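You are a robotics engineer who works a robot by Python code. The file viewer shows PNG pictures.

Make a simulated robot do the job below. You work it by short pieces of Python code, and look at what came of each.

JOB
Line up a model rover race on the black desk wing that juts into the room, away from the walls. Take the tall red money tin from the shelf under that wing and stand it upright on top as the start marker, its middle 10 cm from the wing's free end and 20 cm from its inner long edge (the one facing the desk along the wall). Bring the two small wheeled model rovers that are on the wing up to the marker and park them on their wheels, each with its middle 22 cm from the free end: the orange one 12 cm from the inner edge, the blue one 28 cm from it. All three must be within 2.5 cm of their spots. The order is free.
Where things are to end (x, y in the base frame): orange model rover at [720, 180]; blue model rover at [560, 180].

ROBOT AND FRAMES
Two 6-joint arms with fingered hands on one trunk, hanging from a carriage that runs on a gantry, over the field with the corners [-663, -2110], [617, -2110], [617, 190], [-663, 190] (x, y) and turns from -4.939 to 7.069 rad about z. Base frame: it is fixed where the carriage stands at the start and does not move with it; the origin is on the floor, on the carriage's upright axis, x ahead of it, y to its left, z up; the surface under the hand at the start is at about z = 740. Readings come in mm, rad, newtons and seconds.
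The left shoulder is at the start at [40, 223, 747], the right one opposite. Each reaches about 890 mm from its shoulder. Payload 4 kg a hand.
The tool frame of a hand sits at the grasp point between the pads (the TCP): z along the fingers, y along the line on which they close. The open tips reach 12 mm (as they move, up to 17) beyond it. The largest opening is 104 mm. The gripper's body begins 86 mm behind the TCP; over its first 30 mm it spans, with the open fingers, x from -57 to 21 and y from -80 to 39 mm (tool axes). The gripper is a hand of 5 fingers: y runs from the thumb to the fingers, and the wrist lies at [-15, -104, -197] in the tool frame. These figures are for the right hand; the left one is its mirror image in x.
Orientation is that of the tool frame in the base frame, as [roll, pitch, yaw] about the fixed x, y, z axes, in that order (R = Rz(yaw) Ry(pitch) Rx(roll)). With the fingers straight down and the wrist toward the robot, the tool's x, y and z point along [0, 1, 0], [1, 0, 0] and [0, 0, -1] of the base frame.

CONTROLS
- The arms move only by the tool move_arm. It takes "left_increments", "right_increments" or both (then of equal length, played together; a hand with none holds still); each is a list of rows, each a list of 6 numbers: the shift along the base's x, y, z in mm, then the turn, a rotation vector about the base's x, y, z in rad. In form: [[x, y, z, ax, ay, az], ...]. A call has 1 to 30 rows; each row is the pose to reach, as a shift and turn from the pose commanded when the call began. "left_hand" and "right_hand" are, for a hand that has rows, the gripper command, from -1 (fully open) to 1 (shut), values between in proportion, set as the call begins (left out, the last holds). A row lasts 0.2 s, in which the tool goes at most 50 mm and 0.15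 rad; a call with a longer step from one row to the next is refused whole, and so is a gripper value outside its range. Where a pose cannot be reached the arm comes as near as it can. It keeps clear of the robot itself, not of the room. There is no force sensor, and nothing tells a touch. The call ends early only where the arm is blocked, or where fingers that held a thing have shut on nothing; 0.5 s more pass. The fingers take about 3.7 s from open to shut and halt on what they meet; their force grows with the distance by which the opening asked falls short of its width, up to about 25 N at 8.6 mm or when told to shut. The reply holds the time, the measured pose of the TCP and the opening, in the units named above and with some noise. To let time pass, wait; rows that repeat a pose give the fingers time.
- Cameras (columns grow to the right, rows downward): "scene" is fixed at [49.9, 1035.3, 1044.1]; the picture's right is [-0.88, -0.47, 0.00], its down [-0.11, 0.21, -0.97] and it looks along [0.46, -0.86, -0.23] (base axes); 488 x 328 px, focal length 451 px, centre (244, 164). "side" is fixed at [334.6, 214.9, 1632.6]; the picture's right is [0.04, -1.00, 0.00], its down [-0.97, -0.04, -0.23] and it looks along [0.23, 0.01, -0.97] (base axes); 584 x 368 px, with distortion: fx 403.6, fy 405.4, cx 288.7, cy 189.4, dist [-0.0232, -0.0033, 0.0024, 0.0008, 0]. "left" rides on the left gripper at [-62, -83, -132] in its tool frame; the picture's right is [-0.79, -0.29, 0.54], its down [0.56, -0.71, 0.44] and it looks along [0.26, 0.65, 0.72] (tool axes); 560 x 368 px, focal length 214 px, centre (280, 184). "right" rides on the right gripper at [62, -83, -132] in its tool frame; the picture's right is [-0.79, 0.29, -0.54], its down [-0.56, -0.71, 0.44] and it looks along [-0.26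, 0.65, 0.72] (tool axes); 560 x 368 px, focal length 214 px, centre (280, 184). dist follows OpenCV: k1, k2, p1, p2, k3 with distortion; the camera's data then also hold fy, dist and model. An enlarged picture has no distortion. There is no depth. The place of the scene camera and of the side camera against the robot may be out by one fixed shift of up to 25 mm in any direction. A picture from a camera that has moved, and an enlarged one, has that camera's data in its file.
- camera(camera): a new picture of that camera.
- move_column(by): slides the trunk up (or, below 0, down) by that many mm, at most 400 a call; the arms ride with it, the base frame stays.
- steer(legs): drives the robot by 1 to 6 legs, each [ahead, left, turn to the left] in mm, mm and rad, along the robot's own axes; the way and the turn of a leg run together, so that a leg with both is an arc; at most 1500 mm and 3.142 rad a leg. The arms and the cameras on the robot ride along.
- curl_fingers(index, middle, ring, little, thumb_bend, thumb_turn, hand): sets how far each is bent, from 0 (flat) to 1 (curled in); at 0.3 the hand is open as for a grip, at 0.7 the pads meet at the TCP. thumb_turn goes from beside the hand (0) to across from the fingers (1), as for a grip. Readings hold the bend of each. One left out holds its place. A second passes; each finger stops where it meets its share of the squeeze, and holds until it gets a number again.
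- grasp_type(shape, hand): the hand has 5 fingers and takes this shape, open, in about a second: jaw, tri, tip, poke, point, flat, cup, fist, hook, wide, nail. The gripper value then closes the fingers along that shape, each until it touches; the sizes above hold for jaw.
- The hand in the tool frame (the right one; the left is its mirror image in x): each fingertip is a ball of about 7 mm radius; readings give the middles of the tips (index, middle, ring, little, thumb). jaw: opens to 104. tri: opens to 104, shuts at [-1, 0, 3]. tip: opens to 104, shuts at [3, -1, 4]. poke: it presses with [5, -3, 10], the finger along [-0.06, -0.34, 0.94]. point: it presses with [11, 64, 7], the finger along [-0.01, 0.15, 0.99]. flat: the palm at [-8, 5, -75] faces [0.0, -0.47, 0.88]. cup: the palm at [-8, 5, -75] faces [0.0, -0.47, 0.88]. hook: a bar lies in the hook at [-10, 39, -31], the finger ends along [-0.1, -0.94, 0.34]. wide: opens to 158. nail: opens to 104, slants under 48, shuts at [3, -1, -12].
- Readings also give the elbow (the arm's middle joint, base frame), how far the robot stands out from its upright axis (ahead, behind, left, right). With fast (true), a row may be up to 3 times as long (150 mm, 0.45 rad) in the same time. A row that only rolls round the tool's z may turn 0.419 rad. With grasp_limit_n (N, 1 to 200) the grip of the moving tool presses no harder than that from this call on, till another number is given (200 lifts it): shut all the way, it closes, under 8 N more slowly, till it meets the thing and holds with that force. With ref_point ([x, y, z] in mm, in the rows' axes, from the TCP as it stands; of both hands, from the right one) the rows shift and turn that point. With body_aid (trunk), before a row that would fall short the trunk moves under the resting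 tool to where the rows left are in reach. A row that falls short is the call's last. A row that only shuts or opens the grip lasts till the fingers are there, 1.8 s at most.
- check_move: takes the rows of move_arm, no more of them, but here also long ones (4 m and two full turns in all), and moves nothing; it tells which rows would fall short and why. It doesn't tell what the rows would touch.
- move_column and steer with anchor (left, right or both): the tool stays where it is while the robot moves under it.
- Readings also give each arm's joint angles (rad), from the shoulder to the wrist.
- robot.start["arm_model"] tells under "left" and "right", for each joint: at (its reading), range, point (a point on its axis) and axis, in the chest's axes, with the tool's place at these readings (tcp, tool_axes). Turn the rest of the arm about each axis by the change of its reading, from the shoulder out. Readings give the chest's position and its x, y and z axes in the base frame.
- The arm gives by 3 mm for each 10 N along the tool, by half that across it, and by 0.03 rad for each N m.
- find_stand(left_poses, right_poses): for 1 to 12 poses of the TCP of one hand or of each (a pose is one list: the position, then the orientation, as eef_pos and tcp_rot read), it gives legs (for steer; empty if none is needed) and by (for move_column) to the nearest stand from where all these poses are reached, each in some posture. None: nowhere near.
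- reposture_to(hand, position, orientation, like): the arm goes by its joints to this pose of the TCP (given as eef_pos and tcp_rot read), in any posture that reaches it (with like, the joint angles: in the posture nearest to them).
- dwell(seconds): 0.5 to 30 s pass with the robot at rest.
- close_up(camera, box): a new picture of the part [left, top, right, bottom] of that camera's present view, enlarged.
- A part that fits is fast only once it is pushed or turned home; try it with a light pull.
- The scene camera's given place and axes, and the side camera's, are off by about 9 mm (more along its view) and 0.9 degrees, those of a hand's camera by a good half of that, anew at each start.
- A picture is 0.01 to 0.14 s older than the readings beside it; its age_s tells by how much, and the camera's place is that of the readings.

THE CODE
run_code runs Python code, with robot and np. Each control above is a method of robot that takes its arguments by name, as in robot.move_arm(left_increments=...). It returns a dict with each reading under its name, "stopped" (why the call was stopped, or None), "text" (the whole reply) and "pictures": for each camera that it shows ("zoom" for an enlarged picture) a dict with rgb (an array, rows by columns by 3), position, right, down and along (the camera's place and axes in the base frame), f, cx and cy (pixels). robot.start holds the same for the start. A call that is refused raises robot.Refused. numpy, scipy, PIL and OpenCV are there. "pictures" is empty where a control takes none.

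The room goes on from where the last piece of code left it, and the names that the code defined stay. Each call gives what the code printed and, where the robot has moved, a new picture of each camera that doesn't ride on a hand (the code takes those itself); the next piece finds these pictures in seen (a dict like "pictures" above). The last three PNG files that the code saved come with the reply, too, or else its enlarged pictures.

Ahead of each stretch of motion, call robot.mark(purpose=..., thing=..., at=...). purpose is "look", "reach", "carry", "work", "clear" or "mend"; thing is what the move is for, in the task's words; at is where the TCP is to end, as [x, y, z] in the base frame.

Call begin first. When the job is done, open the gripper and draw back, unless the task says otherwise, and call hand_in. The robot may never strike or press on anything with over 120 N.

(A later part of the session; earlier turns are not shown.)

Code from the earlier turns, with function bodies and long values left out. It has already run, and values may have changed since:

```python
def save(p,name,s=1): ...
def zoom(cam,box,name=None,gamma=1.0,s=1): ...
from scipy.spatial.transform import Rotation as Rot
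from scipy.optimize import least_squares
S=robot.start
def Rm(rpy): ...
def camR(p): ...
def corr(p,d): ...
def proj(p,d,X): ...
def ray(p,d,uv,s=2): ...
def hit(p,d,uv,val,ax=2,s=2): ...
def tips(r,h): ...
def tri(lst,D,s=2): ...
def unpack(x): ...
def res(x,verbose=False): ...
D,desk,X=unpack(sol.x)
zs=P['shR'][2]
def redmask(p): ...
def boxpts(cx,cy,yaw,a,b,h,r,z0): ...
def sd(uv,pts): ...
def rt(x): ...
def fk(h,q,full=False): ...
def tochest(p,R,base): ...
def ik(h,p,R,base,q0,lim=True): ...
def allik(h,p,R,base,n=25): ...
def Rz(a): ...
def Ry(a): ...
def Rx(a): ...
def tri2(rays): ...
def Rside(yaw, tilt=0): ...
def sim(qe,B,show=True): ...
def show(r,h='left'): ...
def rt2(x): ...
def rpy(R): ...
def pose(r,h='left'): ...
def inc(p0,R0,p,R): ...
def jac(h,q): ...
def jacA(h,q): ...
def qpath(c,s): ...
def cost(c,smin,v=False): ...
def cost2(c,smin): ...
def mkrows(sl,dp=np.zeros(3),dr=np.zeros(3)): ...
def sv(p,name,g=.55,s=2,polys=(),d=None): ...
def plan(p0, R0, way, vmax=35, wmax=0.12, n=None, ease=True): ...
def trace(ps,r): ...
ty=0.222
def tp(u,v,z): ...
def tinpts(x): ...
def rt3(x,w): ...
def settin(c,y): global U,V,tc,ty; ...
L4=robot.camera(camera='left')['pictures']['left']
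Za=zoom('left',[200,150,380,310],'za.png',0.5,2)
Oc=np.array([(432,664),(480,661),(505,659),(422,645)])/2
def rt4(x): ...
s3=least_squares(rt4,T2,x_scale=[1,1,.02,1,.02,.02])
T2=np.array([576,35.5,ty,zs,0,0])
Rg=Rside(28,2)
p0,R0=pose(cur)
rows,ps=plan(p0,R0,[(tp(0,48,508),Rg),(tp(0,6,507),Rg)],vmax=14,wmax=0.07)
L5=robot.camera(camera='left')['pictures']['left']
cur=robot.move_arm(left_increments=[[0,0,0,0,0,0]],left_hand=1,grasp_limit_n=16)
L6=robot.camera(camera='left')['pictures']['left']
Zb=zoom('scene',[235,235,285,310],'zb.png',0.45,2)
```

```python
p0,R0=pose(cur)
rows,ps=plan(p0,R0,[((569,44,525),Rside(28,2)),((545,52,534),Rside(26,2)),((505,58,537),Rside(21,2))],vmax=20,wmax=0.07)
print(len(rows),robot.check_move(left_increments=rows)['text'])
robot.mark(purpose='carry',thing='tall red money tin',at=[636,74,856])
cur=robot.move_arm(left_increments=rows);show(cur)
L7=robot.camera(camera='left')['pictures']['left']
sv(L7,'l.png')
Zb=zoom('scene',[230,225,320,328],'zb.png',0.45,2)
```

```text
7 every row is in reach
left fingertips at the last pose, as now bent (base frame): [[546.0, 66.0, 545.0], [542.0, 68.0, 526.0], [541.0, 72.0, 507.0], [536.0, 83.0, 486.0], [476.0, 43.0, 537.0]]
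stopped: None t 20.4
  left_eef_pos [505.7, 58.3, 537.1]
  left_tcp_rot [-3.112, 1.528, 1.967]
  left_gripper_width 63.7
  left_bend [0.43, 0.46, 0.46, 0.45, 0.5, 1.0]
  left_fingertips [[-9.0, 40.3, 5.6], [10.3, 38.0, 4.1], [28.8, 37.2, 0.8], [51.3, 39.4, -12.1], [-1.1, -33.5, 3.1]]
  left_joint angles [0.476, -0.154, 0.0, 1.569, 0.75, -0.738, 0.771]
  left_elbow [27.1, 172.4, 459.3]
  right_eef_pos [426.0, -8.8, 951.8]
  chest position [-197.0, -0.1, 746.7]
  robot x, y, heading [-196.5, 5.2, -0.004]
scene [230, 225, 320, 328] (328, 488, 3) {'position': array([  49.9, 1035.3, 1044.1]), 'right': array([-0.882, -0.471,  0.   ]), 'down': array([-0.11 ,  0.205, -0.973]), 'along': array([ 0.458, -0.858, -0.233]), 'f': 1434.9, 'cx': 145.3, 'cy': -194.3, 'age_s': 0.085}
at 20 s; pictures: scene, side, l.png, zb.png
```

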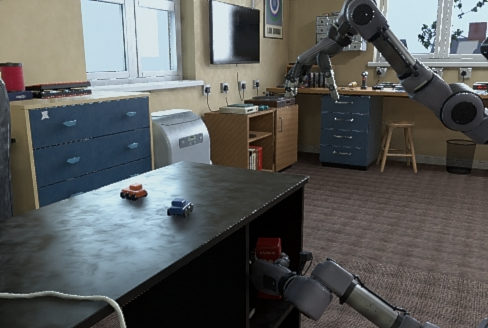

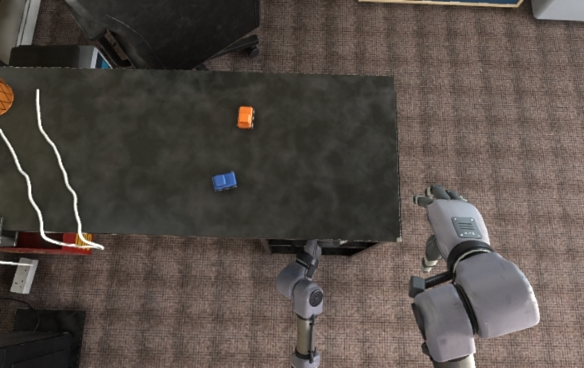

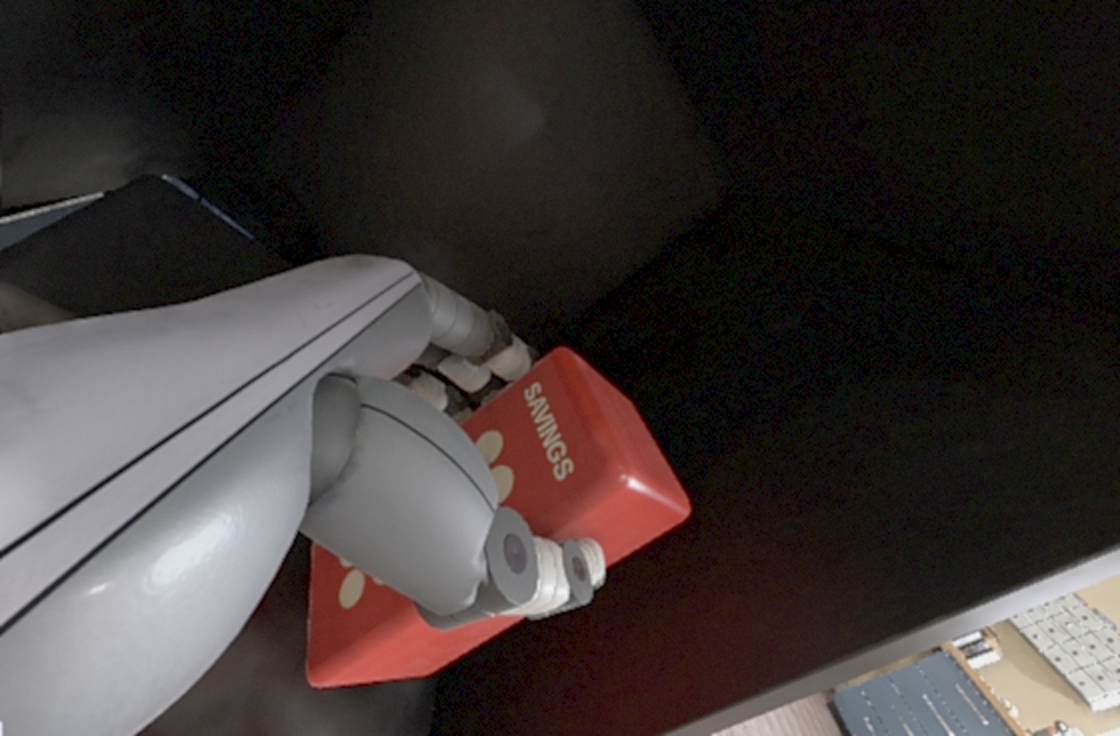

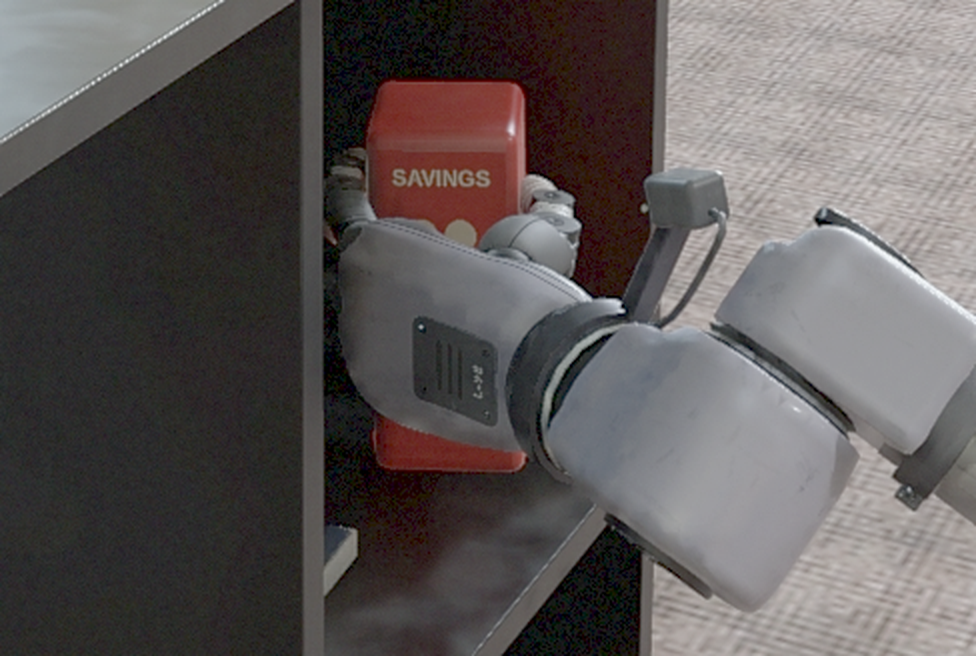

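```python
p0,R0=pose(cur)
rows,ps=plan(p0,R0,[((420,72,539),Rside(12,2)),((335,96,542),Rside(0,2))],vmax=32,wmax=0.09)
trace(ps,cur);print(len(rows),robot.check_move(left_increments=rows)['text'])
cur=robot.move_arm(left_increments=rows);show(cur)
if cur['stopped'] is None and cur['left_gripper_width']>58 and cur['left_eef_pos'][0]<342:
    cur=robot.move_column(by=380);show(cur)
sv(robot.camera(camera='left')['pictures']['left'],'l.png')
```

```text
[493.  60. 537.] [ 0.45 -0.14  0.    1.62  0.77 -0.77  0.78] 0.0 [ 18. 174. 453.] [328. 210. 531.]
[467.  63. 538.] [ 0.4  -0.12  0.    1.71  0.82 -0.83  0.78] 0.0 [  2. 182. 443.] [309. 221. 530.]
[435.  69. 539.] [ 0.33 -0.08  0.    1.81  0.89 -0.9   0.78] 0.0 [-16. 197. 432.] [287. 236. 531.]
[404.  76. 539.] [ 0.28 -0.02  0.    1.9   0.98 -0.95  0.78] 0.0 [-34. 217. 424.] [267. 252. 531.]
[376.  83. 540.] [ 0.23  0.05  0.    1.97  1.09 -0.98  0.79] 0.0 [-49. 241. 419.] [251. 268. 532.]
[355.  89. 541.] [ 0.2   0.11  0.    2.01  1.17 -1.    0.79] 0.0 [-60. 262. 418.] [240. 281. 533.]
[342.  94. 542.] [ 0.18  0.16  0.    2.03  1.24 -1.01  0.78] 0.0 [-67. 278. 418.] [234. 289. 534.]
[335.  96. 542.] [ 0.17  0.19  0.    2.04  1.27 -1.01  0.78] 0.0 [-70. 286. 418.] [231. 294. 534.]
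8 every row is in reach
left fingertips at the last pose, as now bent (base frame): [[375.0, 89.0, 550.0], [373.0, 91.0, 531.0], [373.0, 96.0, 512.0], [374.0, 109.0, 491.0], [302.0, 92.0, 542.0]]
stopped: None t 22.4
  left_eef_pos [333.3, 95.4, 541.2]
  left_tcp_rot [-3.095, 1.539, 1.619]
  left_gripper_width 63.5
  left_bend [0.43, 0.46, 0.46, 0.47, 0.5, 1.0]
  left_fingertips [[-9.0, 40.3, 5.6], [10.3, 38.0, 4.1], [28.8, 37.2, 0.8], [51.0, 38.1, -11.6], [0.8, -33.6, 2.9]]
  left_joint angles [0.166, 0.183, 0.0, 2.049, 1.265, -1.009, 0.784]
  left_elbow [-70.7, 285.7, 419.9]
  right_eef_pos [426.1, -8.9, 951.8]
  chest position [-197.0, -0.1, 746.7]
  robot x, y, heading [-196.5, 5.2, -0.004]
stopped: None t 27.3
  left_eef_pos [334.0, 95.3, 920.9]
  left_tcp_rot [-3.095, 1.539, 1.619]
  left_gripper_width 63.6
  left_bend [0.43, 0.47, 0.46, 0.47, 0.5, 1.0]
  left_fingertips [[-9.0, 40.3, 5.6], [9.5, 36.9, 4.2], [28.8, 37.2, 0.8], [50.4, 37.2, -12.2], [-0.1, -34.0, 2.9]]
  left_joint angles [0.166, 0.18, 0.0, 2.047, 1.265, -1.009, 0.782]
  left_elbow [-70.4, 285.4, 797.1]
  right_eef_pos [426.4, -8.1, 1331.7]
  chest position [-195.5, -1.0, 1125.8]
  robot x, y, heading [-196.5, 5.2, -0.004]
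at 27 s; pictures: scene, side, l.png
```

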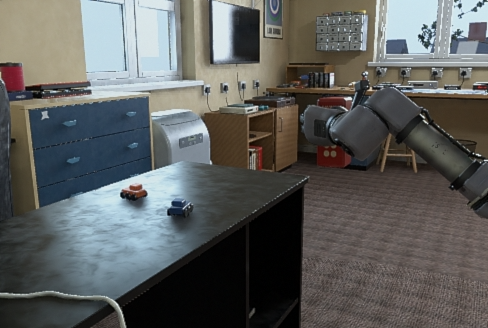

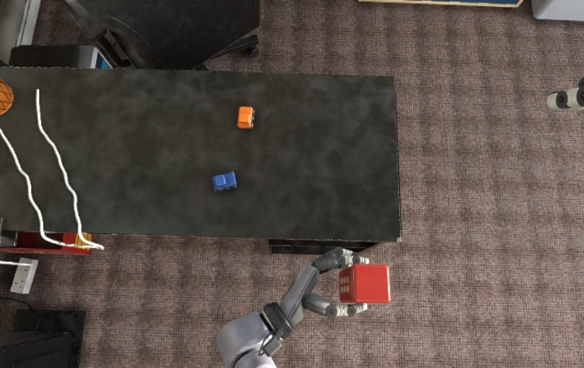

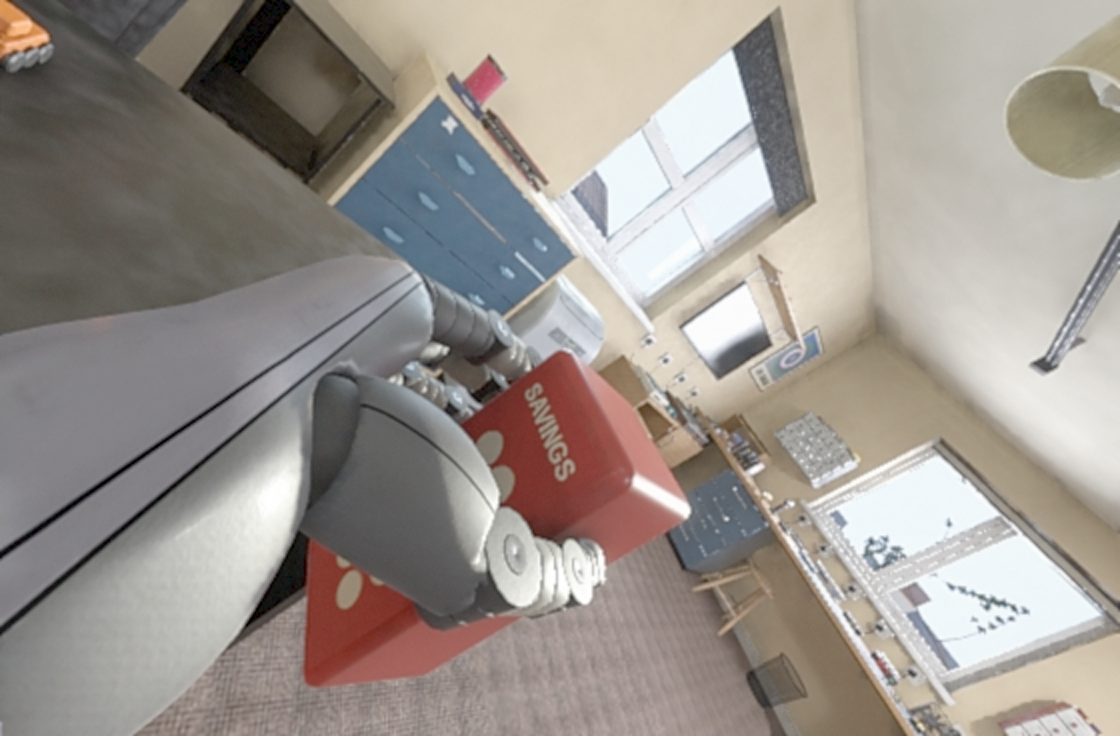

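```python
cur=robot.steer(legs=[[300,-21,0]]);show(cur);print(cur['chest axes'])
L8=robot.camera(camera='left')['pictures']['left']
p0,R0=pose(cur)
def boxat(p,d,P,half):
    uv=proj(p,d,np.array(P,float))[0];return [int(uv[0]-half[0]),int(uv[1]-half[1]),int(uv[0]+half[0]),int(uv[1]+half[1])]
SC=S['pictures']['scene'];SI=S['pictures']['side']
Za=zoom('left',[140,160,370,355],'za.png',0.6,2)
Zb=zoom('scene',boxat(SC,D['scene'],p0-[0,0,55],(50,55)),'zb.png',0.6,2)
Zc=zoom('side',boxat(SI,D['side'],p0-[0,0,40],(50,35)),'zc.png',0.7,2)
```

```text
stopped: None t 29.6
  left_eef_pos [632.4, 73.9, 920.6]
  left_tcp_rot [-3.095, 1.539, 1.617]
  left_gripper_width 63.6
  left_bend [0.43, 0.47, 0.46, 0.47, 0.5, 1.0]
  left_fingertips [[-9.0, 40.3, 5.6], [9.5, 36.9, 4.2], [28.8, 37.2, 0.8], [50.4, 37.2, -12.2], [-0.1, -34.0, 2.9]]
  left_joint angles [0.166, 0.182, 0.0, 2.049, 1.264, -1.009, 0.784]
  left_elbow [227.7, 263.7, 800.4]
  right_eef_pos [724.3, -31.2, 1332.7]
  chest position [101.6, -21.0, 1126.9]
  robot x, y, heading [100.9, -20.1, -0.0]
[[1.0, -0.0016, 0.0001], [0.0016, 1.0, 0.0], [-0.0001, 0.0, 1.0]]
left [140, 160, 370, 355] (368, 560, 3) {'position': array([550. , 203.7, 987.2]), 'right': array([-0.285, -0.568,  0.772]), 'down': array([-0.709, -0.417, -0.569]), 'along': array([ 0.646, -0.709, -0.284]), 'f': 403.0, 'cx': 327.2, 'cy': 45.3, 'age_s': 0.074}
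scene [172, 73, 272, 183] (328, 488, 3) {'position': array([  49.9, 1035.3, 1044.1]), 'right': array([-0.882, -0.471,  0.   ]), 'down': array([-0.11 ,  0.205, -0.973]), 'along': array([ 0.458, -0.858, -0.233]), 'f': 1343.6, 'cx': 309.6, 'cy': 271.3, 'age_s': 0.082}
side [314, 96, 414, 166] (372, 584, 3) {'position': array([ 334.6,  214.9, 1632.6]), 'right': array([ 0.04 , -0.999,  0.   ]), 'down': array([-0.973, -0.039, -0.227]), 'along': array([ 0.227,  0.009, -0.974]), 'f': 2139.4, 'cx': -108.7, 'cy': 495.7, 'age_s': 0.075}
at 30 s; pictures: scene, side, za.png, zb.png, zc.png
```

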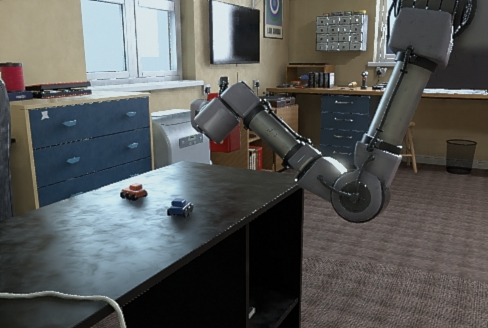

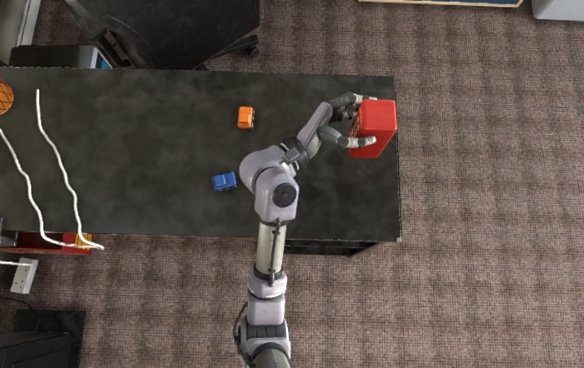

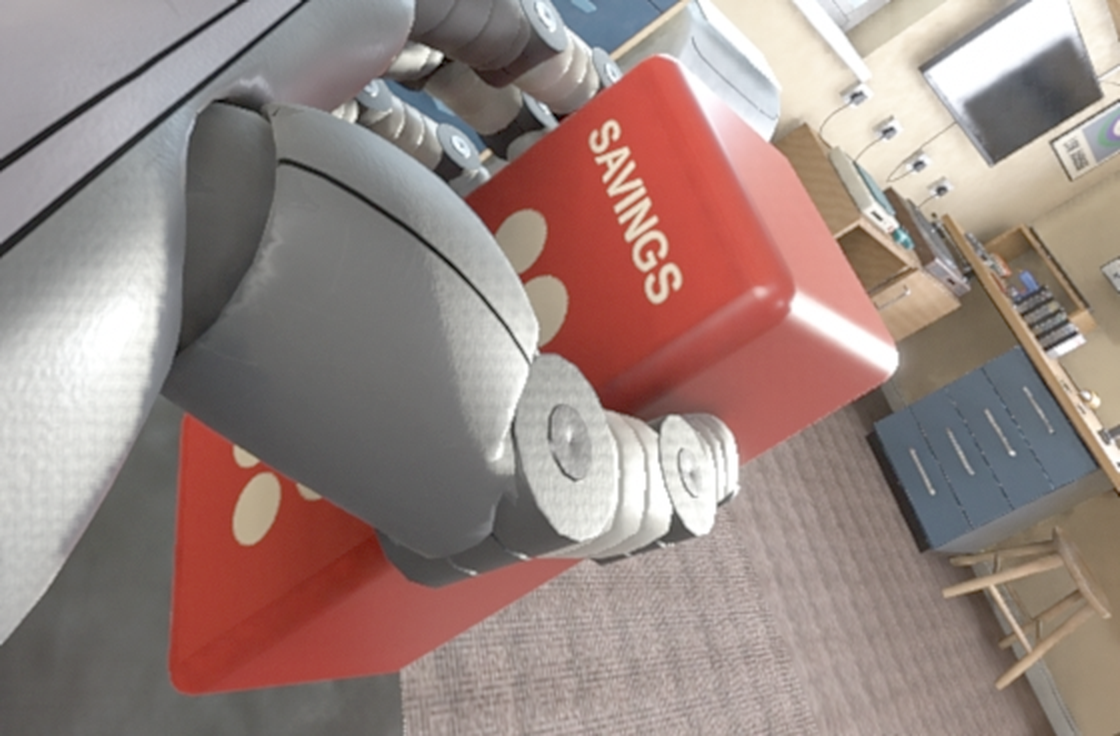

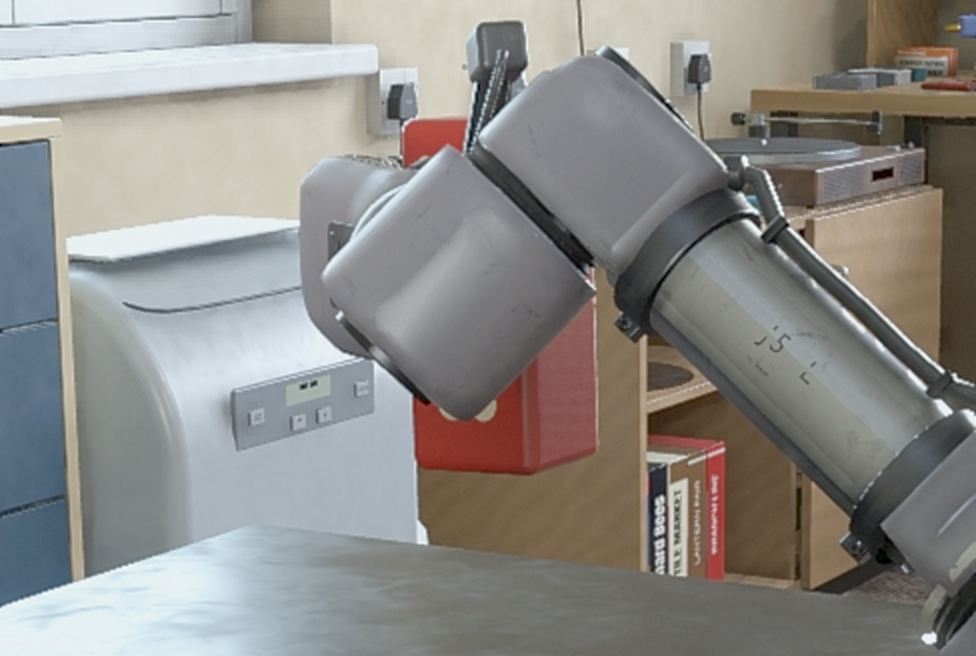

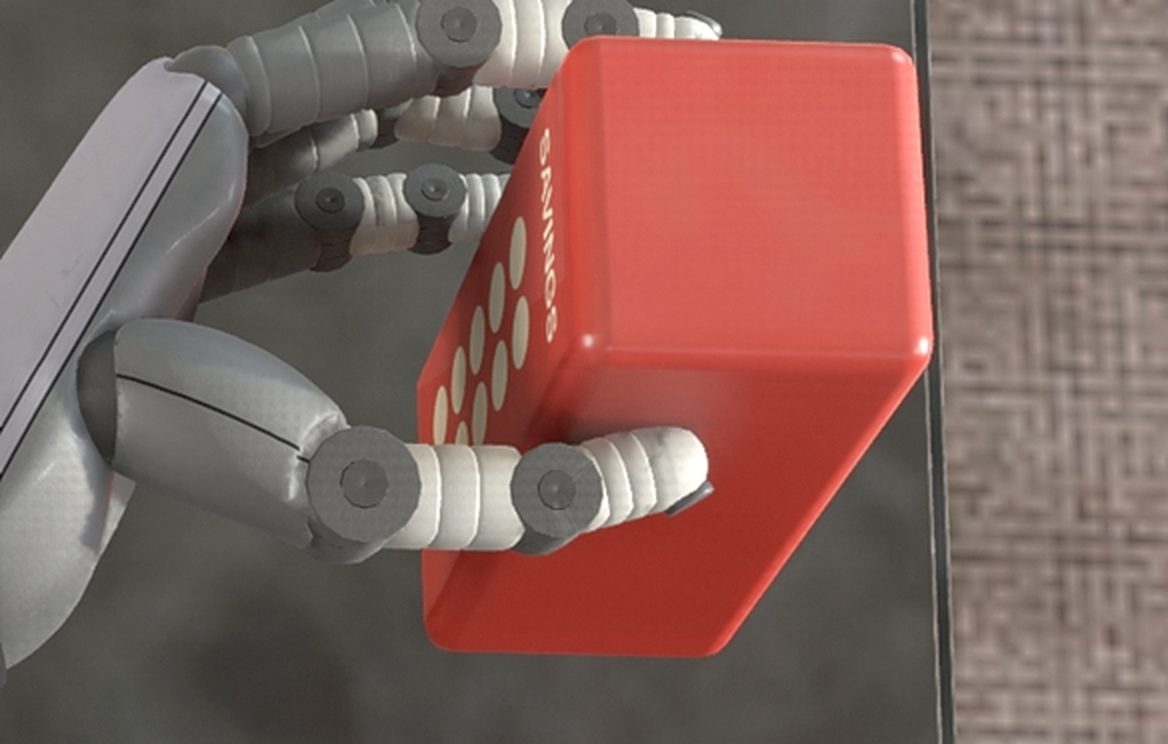

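```python
Oa=np.array([(480,187),(560,125),(630,69),(665,55),(730,106),(775,147),(835,242),(885,327),(899,358),(850,400),(760,455),(560,573),(430,652),(350,678),(220,692),(169,665),(176,530),(183,425)])/2
Ob=np.array([(420,118),(455,118),(403,140),(404,160),(414,410),(416,455),(440,470),(510,474),(560,464),(590,455),(599,430),(597,360),(595,290)])/2
Oc=np.array([(620,36),(850,42),(918,90),(926,220),(932,330),(880,432),(800,545),(740,630),(680,657),(480,654),(423,600),(417,400),(450,312),(500,200),(555,76)])/2
def rt5(x):
    B=tinpts(x);return np.r_[sd(proj(Za,D['left'],B),Oa)*.3,sd(proj(Zb,D['scene'],B),Ob)*.85,sd(proj(Zc,D['side'],B),Oc)*.36]
s5=least_squares(rt5,[632,68,0,806,0,0],x_scale=[1,1,.02,1,.02,.02]);print(s5.x,s5.fun)
T3=s5.x;print(tinpts(T3).min(0))
print('edge',hit(Zc,D['side'],(932,400),741),hit(Za,D['left'],(402,700),741))
```

```text
[629.058  66.107   0.016 805.749   0.04    0.054] [ 1.369  1.493  1.81   1.066 -0.688 -0.549 -1.122 -1.392 -0.098  0.106  0.098 -0.459 -0.527  0.068 -0.129  2.501  1.997  1.714 -0.53  -1.21  -0.435
 -0.485 -0.045 -0.05  -1.764 -1.383 -2.281 -1.579  0.594  0.717  0.84  -0.486 -0.2    0.328  0.064 -0.297  1.423  1.476  1.541 -0.801 -0.381 -1.066
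 -1.015 -0.18  -0.095  0.058]
[598.198  28.851 803.595]
edge [685.155 -29.552 741.   ] [608.84  -22.489 741.   ]
at 30 s; pictures: none, as the robot has not moved
```

```python
dR=Rot.from_rotvec([-0.033,-0.047,-0.015]).as_matrix()
foot=np.array([T3[0],T3[1],T3[3]]);goal=np.array([637,67,739.8])
pP=goal+dR@(p0-foot);RP=dR@R0;print(pP)
rows,ps=plan(p0,R0,[(pP+[0,0,22],RP),(pP,RP)],vmax=14,wmax=0.05)
trace(ps,cur);print(len(rows),robot.check_move(left_increments=rows)['text'])
robot.mark(purpose='carry',thing='tall red money tin',at=pP.tolist())
cur=robot.move_arm(left_increments=rows);show(cur)
T4=np.array([637,67,0,741,0,0])
Za=zoom('left',[140,160,370,355]);sv(Za,'za.png',.7,polys=[tinpts(T4)],d=D['left'])
Zb=zoom('scene',boxat(SC,D['scene'],[637,67,800],(50,45)));sv(Zb,'zb.png',.6,polys=[tinpts(T4)],d=D['scene'])
Zc=zoom('side',boxat(SI,D['side'],[637,67,820],(50,35)));sv(Zc,'zc.png',.7,polys=[tinpts(T4)],d=D['side'])
```

```text
[635.094  78.569 854.365]
[633.  75. 916.] [ 0.16  0.19  0.    2.03  1.3  -0.99  0.75] 0.0 [225. 267. 798.] [529. 273. 905.]
[634.  76. 906.] [ 0.15  0.2   0.    2.    1.35 -0.97  0.68] 0.0 [222. 271. 798.] [531. 275. 892.]
[635.  78. 894.] [ 0.14  0.21  0.    1.96  1.41 -0.95  0.61] 0.0 [220. 274. 798.] [533. 277. 876.]
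[635.  78. 882.] [ 0.14  0.21  0.    1.92  1.46 -0.94  0.55] 0.0 [218. 275. 798.] [534. 278. 862.]
[635.  79. 871.] [ 0.13  0.21  0.    1.89  1.48 -0.93  0.51] 0.0 [216. 274. 797.] [534. 278. 851.]
[635.  79. 863.] [ 0.13  0.21  0.    1.87  1.5  -0.93  0.48] 0.0 [215. 274. 797.] [534. 278. 843.]
[635.  79. 857.] [ 0.13  0.21  0.    1.86  1.51 -0.93  0.46] 0.0 [214. 274. 797.] [534. 278. 837.]
[635.  79. 854.] [ 0.13  0.21  0.    1.85  1.51 -0.93  0.45] 0.0 [214. 274. 797.] [534. 278. 834.]
8 every row is in reach
left fingertips at the last pose, as now bent (base frame): [[675.0, 71.0, 866.0], [673.0, 73.0, 847.0], [674.0, 77.0, 828.0], [675.0, 89.0, 806.0], [601.0, 75.0, 854.0]]
stopped: None t 31.5
  left_eef_pos [635.0, 77.5, 855.6]
  left_tcp_rot [1.661, 1.528, 0.072]
  left_gripper_width 63.6
  left_bend [0.43, 0.47, 0.47, 0.47, 0.5, 1.0]
  left_fingertips [[-9.0, 40.3, 5.6], [9.5, 36.9, 4.2], [28.8, 37.2, 0.8], [50.4, 37.2, -12.2], [-1.9, -34.0, 2.7]]
  left_joint angles [0.129, 0.206, 0.0, 1.855, 1.501, -0.934, 0.461]
  left_elbow [214.6, 273.2, 799.2]
  right_eef_pos [724.6, -31.1, 1332.5]
  chest position [101.8, -21.1, 1126.9]
  robot x, y, heading [101.3, -20.1, -0.0]
left [140, 160, 370, 355] (368, 560, 3) {'position': array([553.2, 211.1, 913.1]), 'right': array([-0.331, -0.541,  0.773]), 'down': array([-0.688, -0.422, -0.591]), 'along': array([ 0.646, -0.727, -0.232]), 'f': 403.0, 'cx': 327.2, 'cy': 45.3, 'age_s': 0.068}
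scene [172, 108, 272, 198] (328, 488, 3) {'position': array([  49.9, 1035.3, 1044.1]), 'right': array([-0.882, -0.471,  0.   ]), 'down': array([-0.11 ,  0.205, -0.973]), 'along': array([ 0.458, -0.858, -0.233]), 'f': 1642.1, 'cx': 324.2, 'cy': 204.1, 'age_s': 0.076}
side [312, 104, 412, 174] (372, 584, 3) {'position': array([ 334.6,  214.9, 1632.6]), 'right': array([ 0.04 , -0.999,  0.   ]), 'down': array([-0.973, -0.039, -0.227]), 'along': array([ 0.227,  0.009, -0.974]), 'f': 2139.4, 'cx': -97.8, 'cy': 453.2, 'age_s': 0.069}
at 32 s; pictures: scene, side, za.png, zb.png, zc.png
```

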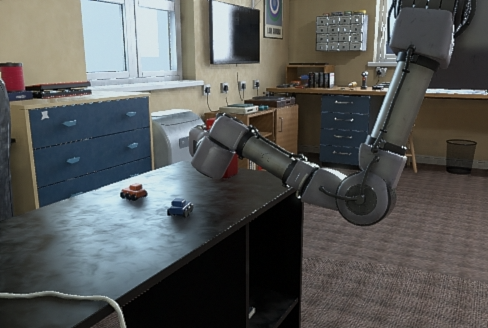

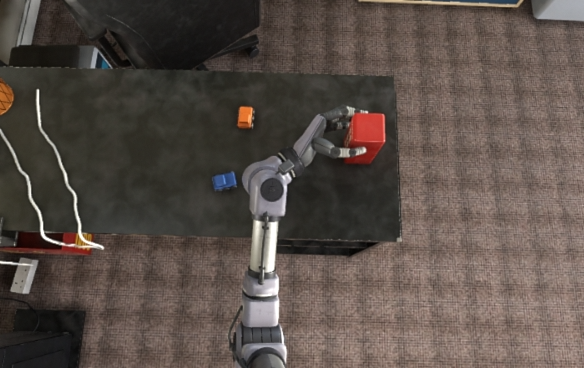

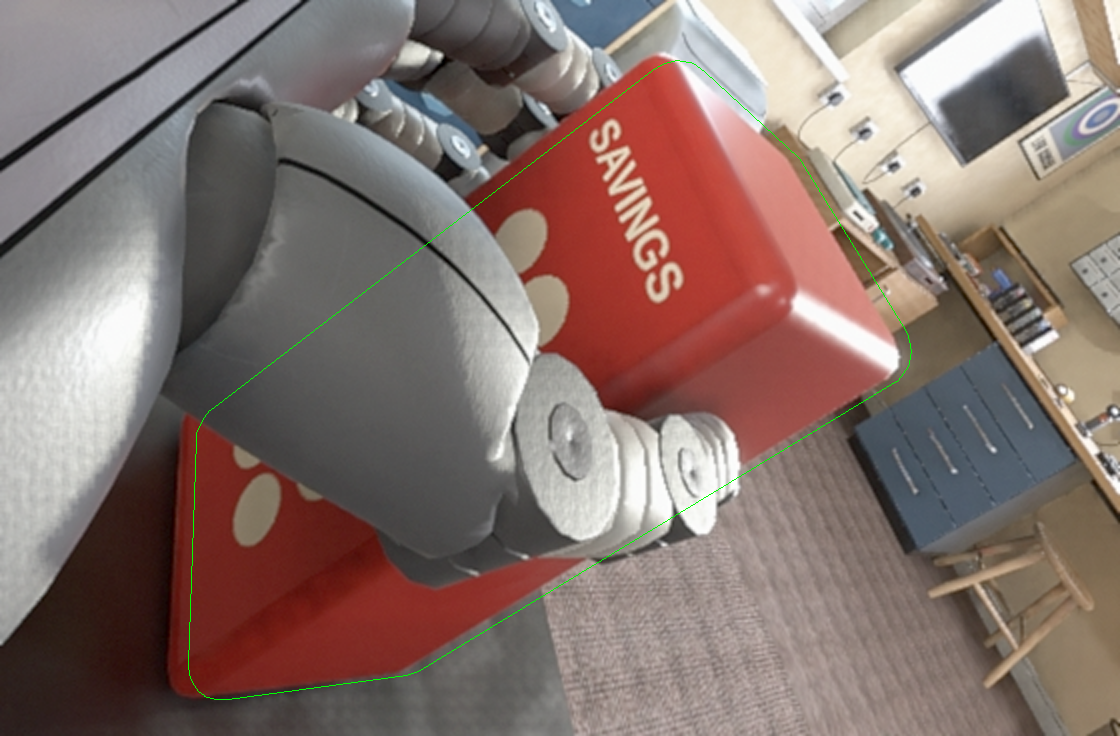

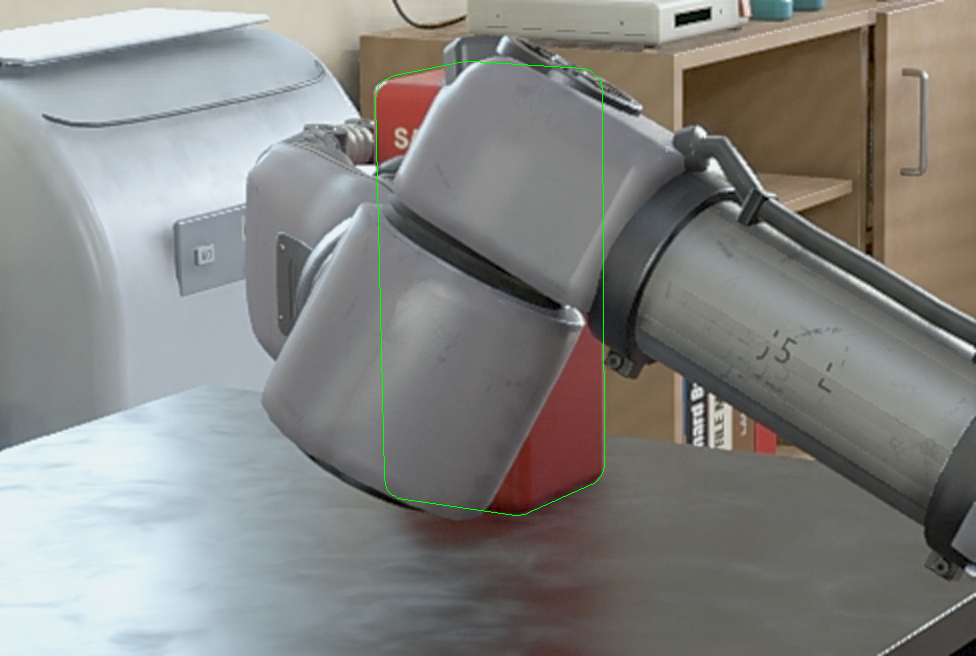

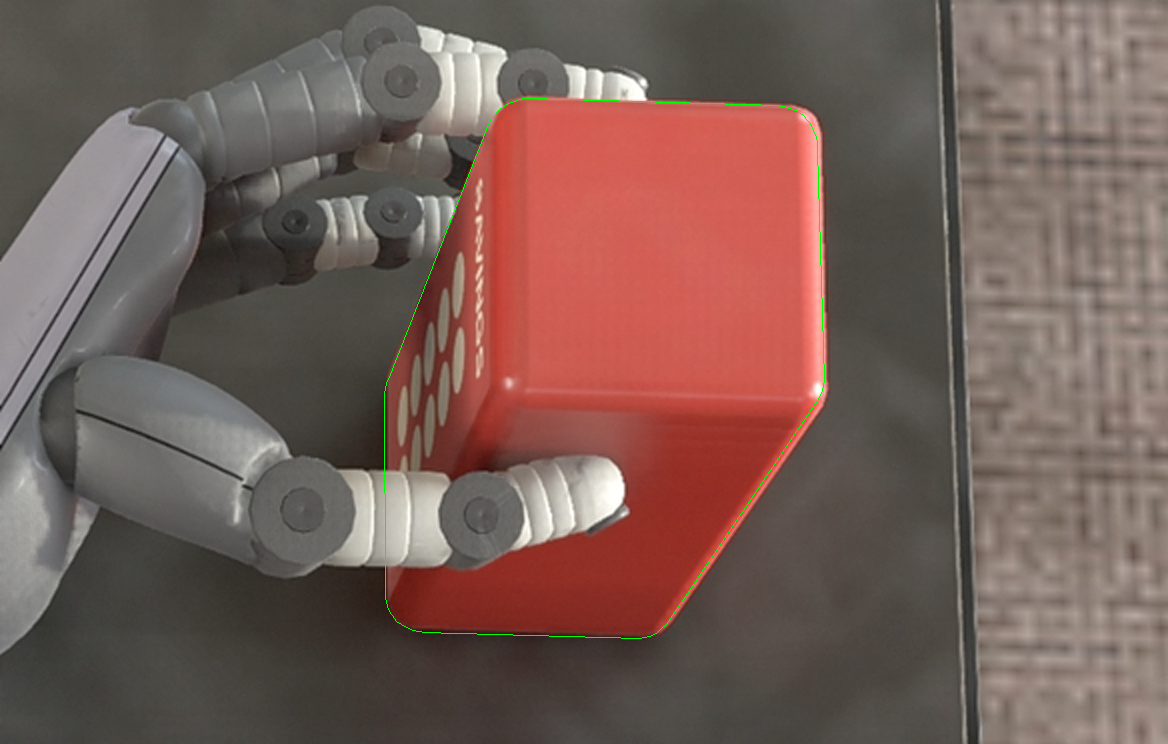

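```python
p0,R0=pose(cur)
blue=np.array([554.9,367.3]);Rb=Rside(15.3,90)
rows,ps=plan(p0,R0,[((634,118,860),Rside(0,2)),((626,165,872),Rside(2,14)),((585,290,858),Rside(10,62)),((555,367,812),Rb)],vmax=30,wmax=0.135)
trace(ps,cur);c=robot.check_move(left_increments=rows);print(len(rows),c['text'])
robot.mark(purpose='clear',thing='tall red money tin',at=cur['left_eef_pos'])
cur=robot.move_arm(left_increments=[[0,0,0,0,0,0]],left_hand=-0.8);show(cur)
Zc=zoom('side',boxat(SI,D['side'],[637,67,820],(50,35)));sv(Zc,'zc.png',.7,polys=[tinpts(T4)],d=D['side'])
```

```text
[635.  89. 856.] [ 0.12  0.24  0.    1.86  1.52 -0.92  0.49] 0.0 [213. 285. 799.] [533. 289. 840.]
[634. 112. 859.] [ 0.12  0.32  0.    1.88  1.54 -0.91  0.53] 0.0 [210. 311. 806.] [530. 311. 850.]
[631. 141. 866.] [ 0.11  0.42  0.    1.93  1.52 -0.89  0.59] 0.0 [206. 343. 818.] [523. 337. 874.]
[626. 165. 872.] [ 0.1   0.51  0.    2.    1.42 -0.91  0.67] 0.0 [201. 370. 831.] [514. 357. 905.]
[620. 188. 872.] [ 0.08  0.59  0.    2.05  1.33 -0.93  0.73] 0.0 [195. 393. 844.] [505. 371. 929.]
[615. 208. 870.] [ 0.07  0.66  0.    2.1   1.24 -0.96  0.79] 0.0 [190. 412. 857.] [496. 380. 952.]
[608. 227. 869.] [ 0.05  0.71  0.    2.15  1.14 -1.01  0.83] 0.0 [186. 426. 868.] [487. 384. 973.]
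[602. 245. 866.] [ 0.05  0.75  0.    2.19  1.05 -1.08  0.87] 0.0 [184. 436. 876.] [479. 384. 992.]
[595. 263. 863.] [ 0.04  0.77  0.    2.22  0.95 -1.16  0.88] 0.0 [183. 442. 882.] [ 472.  382. 1008.]
[588. 281. 860.] [ 0.04  0.78  0.    2.25  0.86 -1.26  0.88] 0.0 [183. 444. 883.] [ 466.  378. 1020.]
[581. 301. 855.] [ 0.05  0.77  0.    2.27  0.76 -1.36  0.85] 0.0 [183. 441. 882.] [ 460.  374. 1029.]
[573. 321. 845.] [ 0.05  0.73  0.    2.28  0.65 -1.46  0.78] 0.0 [184. 431. 872.] [ 456.  369. 1030.]
[566. 340. 833.] [ 0.05  0.67  0.    2.27  0.52 -1.54  0.7 ] 0.0 [185. 415. 859.] [ 453.  363. 1025.]
[561. 353. 823.] [ 0.04  0.62  0.    2.26  0.42 -1.59  0.63] 0.0 [184. 401. 848.] [ 451.  359. 1018.]
[557. 362. 816.] [ 0.04  0.58  0.    2.25  0.35 -1.62  0.58] 0.0 [184. 391. 841.] [ 450.  356. 1012.]
[555. 367. 812.] [ 0.04  0.56  0.    2.24  0.31 -1.62  0.55] 0.0 [184. 386. 837.] [ 450.  354. 1009.]
16 every row is in reach
left fingertips at the last pose, as now bent (base frame): [[596.0, 369.0, 806.0], [588.0, 387.0, 808.0], [584.0, 405.0, 812.0], [577.0, 426.0, 824.0], [523.0, 358.0, 809.0]]
stopped: None t 33.2
  left_eef_pos [635.1, 77.4, 855.8]
  left_tcp_rot [1.661, 1.528, 0.072]
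  left_gripper_width 97.1
  left_bend [0.3, 0.34, 0.34, 0.34, 0.33, 0.98]
  left_fingertips [[-11.2, 58.2, 3.2], [10.1, 54.6, 3.4], [30.6, 53.4, 0.2], [53.9, 50.4, -16.4], [-0.5, -55.4, 3.5]]
  left_joint angles [0.129, 0.206, 0.0, 1.857, 1.501, -0.934, 0.461]
  left_elbow [214.0, 272.2, 794.6]
  right_eef_pos [724.7, -31.1, 1332.6]
  chest position [101.9, -21.1, 1126.9]
  robot x, y, heading [101.3, -20.2, -0.0]
side [312, 104, 412, 174] (372, 584, 3) {'position': array([ 334.6,  214.9, 1632.6]), 'right': array([ 0.04 , -0.999,  0.   ]), 'down': array([-0.973, -0.039, -0.227]), 'along': array([ 0.227,  0.009, -0.974]), 'f': 2139.4, 'cx': -97.8, 'cy': 453.2, 'age_s': 0.075}
at 33 s; pictures: scene, side, zc.png
```

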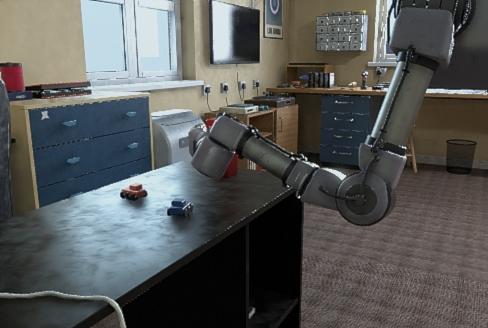

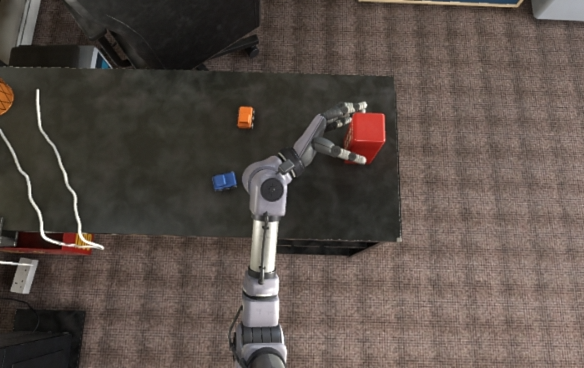

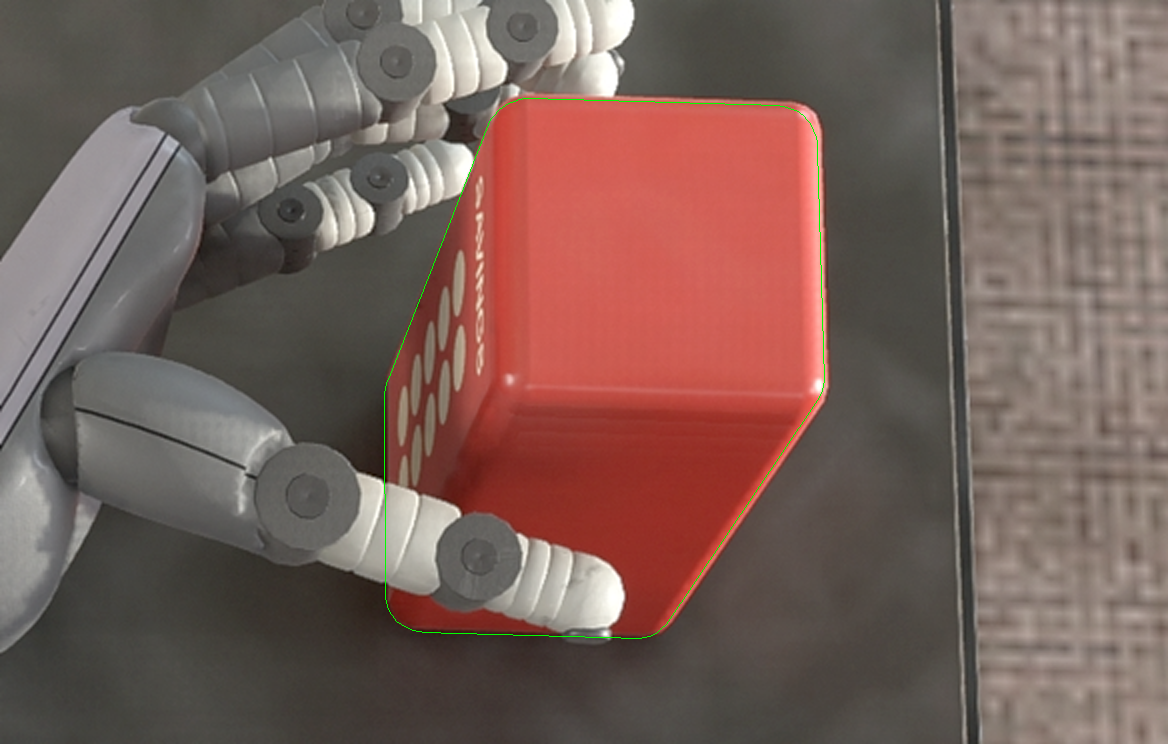

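```python
p0,R0=pose(cur)
rows,ps=plan(p0,R0,[((635,118,867),Rside(0,2)),((627,165,878),Rside(2,14)),((585,290,858),Rside(10,62)),((555,367,812),Rb)],vmax=30,wmax=0.135)
c=robot.check_move(left_increments=rows);print(len(rows),c['text'][:60])
robot.mark(purpose='reach',thing='blue model rover',at=[555,367,757])
cur=robot.move_arm(left_increments=rows);show(cur)
if cur['stopped'] is None:
    cur=robot.grasp_type(shape='tri',hand='left');show(cur)
def rover(c,yaw,z0=741):
    # yaw: direction of the long hood
    body=boxpts(0,0,0,51,31.5,13.5,2,z0+7.5);cab=boxpts(-8.3,0,0,23,23,11,2,z0+20.5)
    th=np.linspace(0,2*np.pi,24)
    wh=[np.array([[x+8.5*np.cos(t),s*y,z0+8.5+8.5*np.sin(t)] for t in th for y in(15.5,19)]) for x in(-17.2,0,17.2) for s in(-1,1)]
    return [Rot.from_euler('z',np.radians(yaw)).apply(b)+[c[0],c[1],0] for b in [body,cab]+wh]
L9=robot.camera(camera='left')['pictures']['left'];sv(L9,'l.png',.7,polys=rover(blue,-74.7)[:2]+rover([708.3,329],-3.7)[:2],d=D['left'])
Zb=zoom('scene',boxat(SC,D['scene'],[555,367,790],(50,35)));sv(Zb,'zb.png',.7,polys=rover(blue,-74.7),d=D['scene'])
```

```text
16 every row is in reach
left fingertips at the last pose, as n
stopped: None t 36.9
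  left_eef_pos [555.2, 368.6, 811.4]
  left_tcp_rot [3.136, 0.004, 1.838]
  left_gripper_width 95.8
  left_bend [0.35, 0.34, 0.34, 0.34, 0.33, 0.98]
  left_fingertips [[-10.1, 48.6, 5.7], [10.1, 54.6, 3.4], [30.6, 53.4, 0.2], [53.9, 50.4, -16.4], [-0.5, -55.4, 3.5]]
  left_joint angles [0.033, 0.574, 0.0, 2.241, 0.316, -1.613, 0.56]
  left_elbow [180.7, 389.8, 837.2]
  right_eef_pos [724.6, -30.9, 1332.5]
  chest position [101.8, -20.8, 1126.9]
  robot x, y, heading [101.3, -20.1, -0.0]
stopped: None t 37.8
  left_eef_pos [555.9, 367.3, 812.2]
  left_tcp_rot [3.136, 0.004, 1.838]
  left_gripper_width 103.6
  left_bend [0.3, 0.3, 0.92, 0.93, 0.3, 0.98]
  left_fingertips [[-11.0, 58.2, 2.8], [10.4, 58.7, 3.4], [26.0, -7.3, -50.4], [42.3, -11.0, -57.6], [-0.1, -59.6, 1.9]]
  left_joint angles [0.035, 0.571, 0.0, 2.241, 0.314, -1.614, 0.557]
  left_elbow [184.6, 387.7, 837.0]
  right_eef_pos [724.7, -31.1, 1332.6]
  chest position [101.9, -21.1, 1126.9]
  robot x, y, heading [101.3, -20.2, -0.0]
scene [129, 155, 229, 225] (328, 488, 3) {'position': array([  49.9, 1035.3, 1044.1]), 'right': array([-0.882, -0.471,  0.   ]), 'down': array([-0.11 ,  0.205, -0.973]), 'along': array([ 0.458, -0.858, -0.233]), 'f': 2111.3, 'cx': 548.6, 'cy': 42.2, 'age_s': 0.081}
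at 38 s; pictures: scene, side, l.png, zb.png
```

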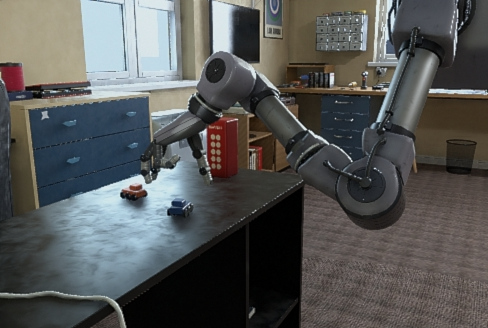

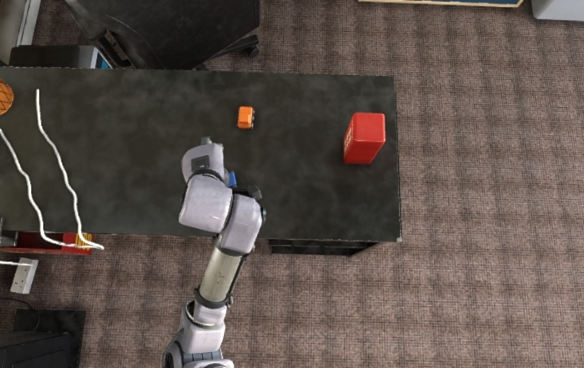

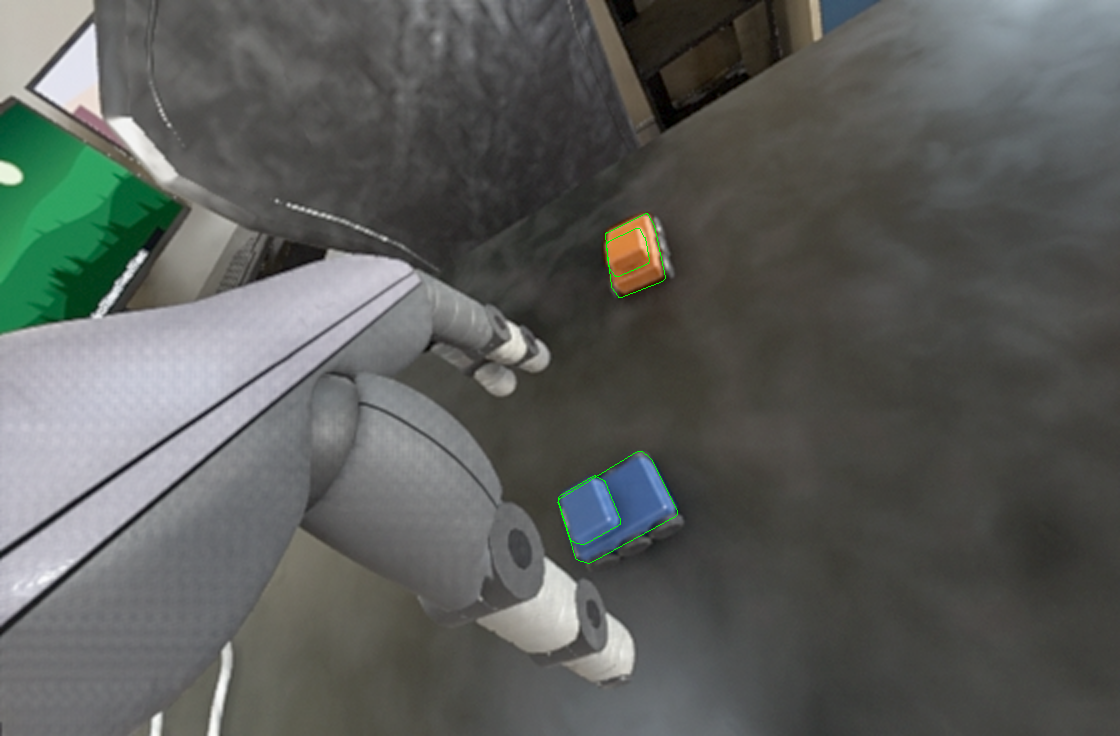

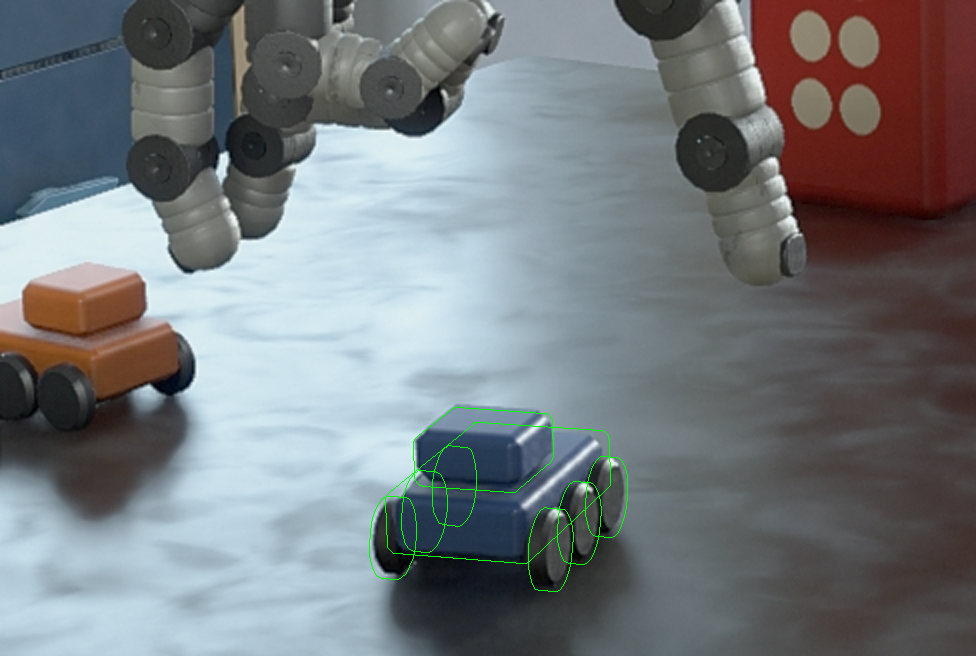

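```python
p0,R0=pose(cur)
rows,ps=plan(p0,R0,[((555,367.6,757),Rb)],vmax=12)
robot.mark(purpose='reach',thing='blue model rover',at=[555,367.6,757])
cur=robot.move_arm(left_increments=rows,left_hand=-0.08);show(cur)
L9=robot.camera(camera='left')['pictures']['left'];sv(L9,'l.png',.7,polys=rover(blue,-74.7)[:2],d=D['left'])
Zb=zoom('scene',boxat(SC,D['scene'],[555,367,770],(42,28)),'zb.png',.7,2)
```

```text
stopped: None t 39.7
  left_eef_pos [554.9, 367.9, 757.0]
  left_tcp_rot [3.14, -0.004, 1.837]
  left_gripper_width 54.9
  left_bend [0.49, 0.49, 0.95, 0.96, 0.49, 1.0]
  left_fingertips [[-8.3, 35.5, 3.0], [9.4, 34.8, 4.5], [25.7, -7.2, -56.2], [41.8, -10.2, -62.4], [0.7, -34.8, 3.5]]
  left_joint angles [-0.037, 0.476, 0.0, 2.142, 0.215, -1.471, 0.485]
  left_elbow [159.9, 357.8, 820.7]
  right_eef_pos [724.7, -31.1, 1332.6]
  chest position [101.9, -21.1, 1126.9]
  robot x, y, heading [101.3, -20.1, -0.0]
scene [138, 172, 222, 228] (328, 488, 3) {'position': array([  49.9, 1035.3, 1044.1]), 'right': array([-0.882, -0.471,  0.   ]), 'down': array([-0.11 ,  0.205, -0.973]), 'along': array([ 0.458, -0.858, -0.233]), 'f': 2617.7, 'cx': 615.8, 'cy': -45.1, 'age_s': 0.088}
at 40 s; pictures: scene, side, l.png, zb.png
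```

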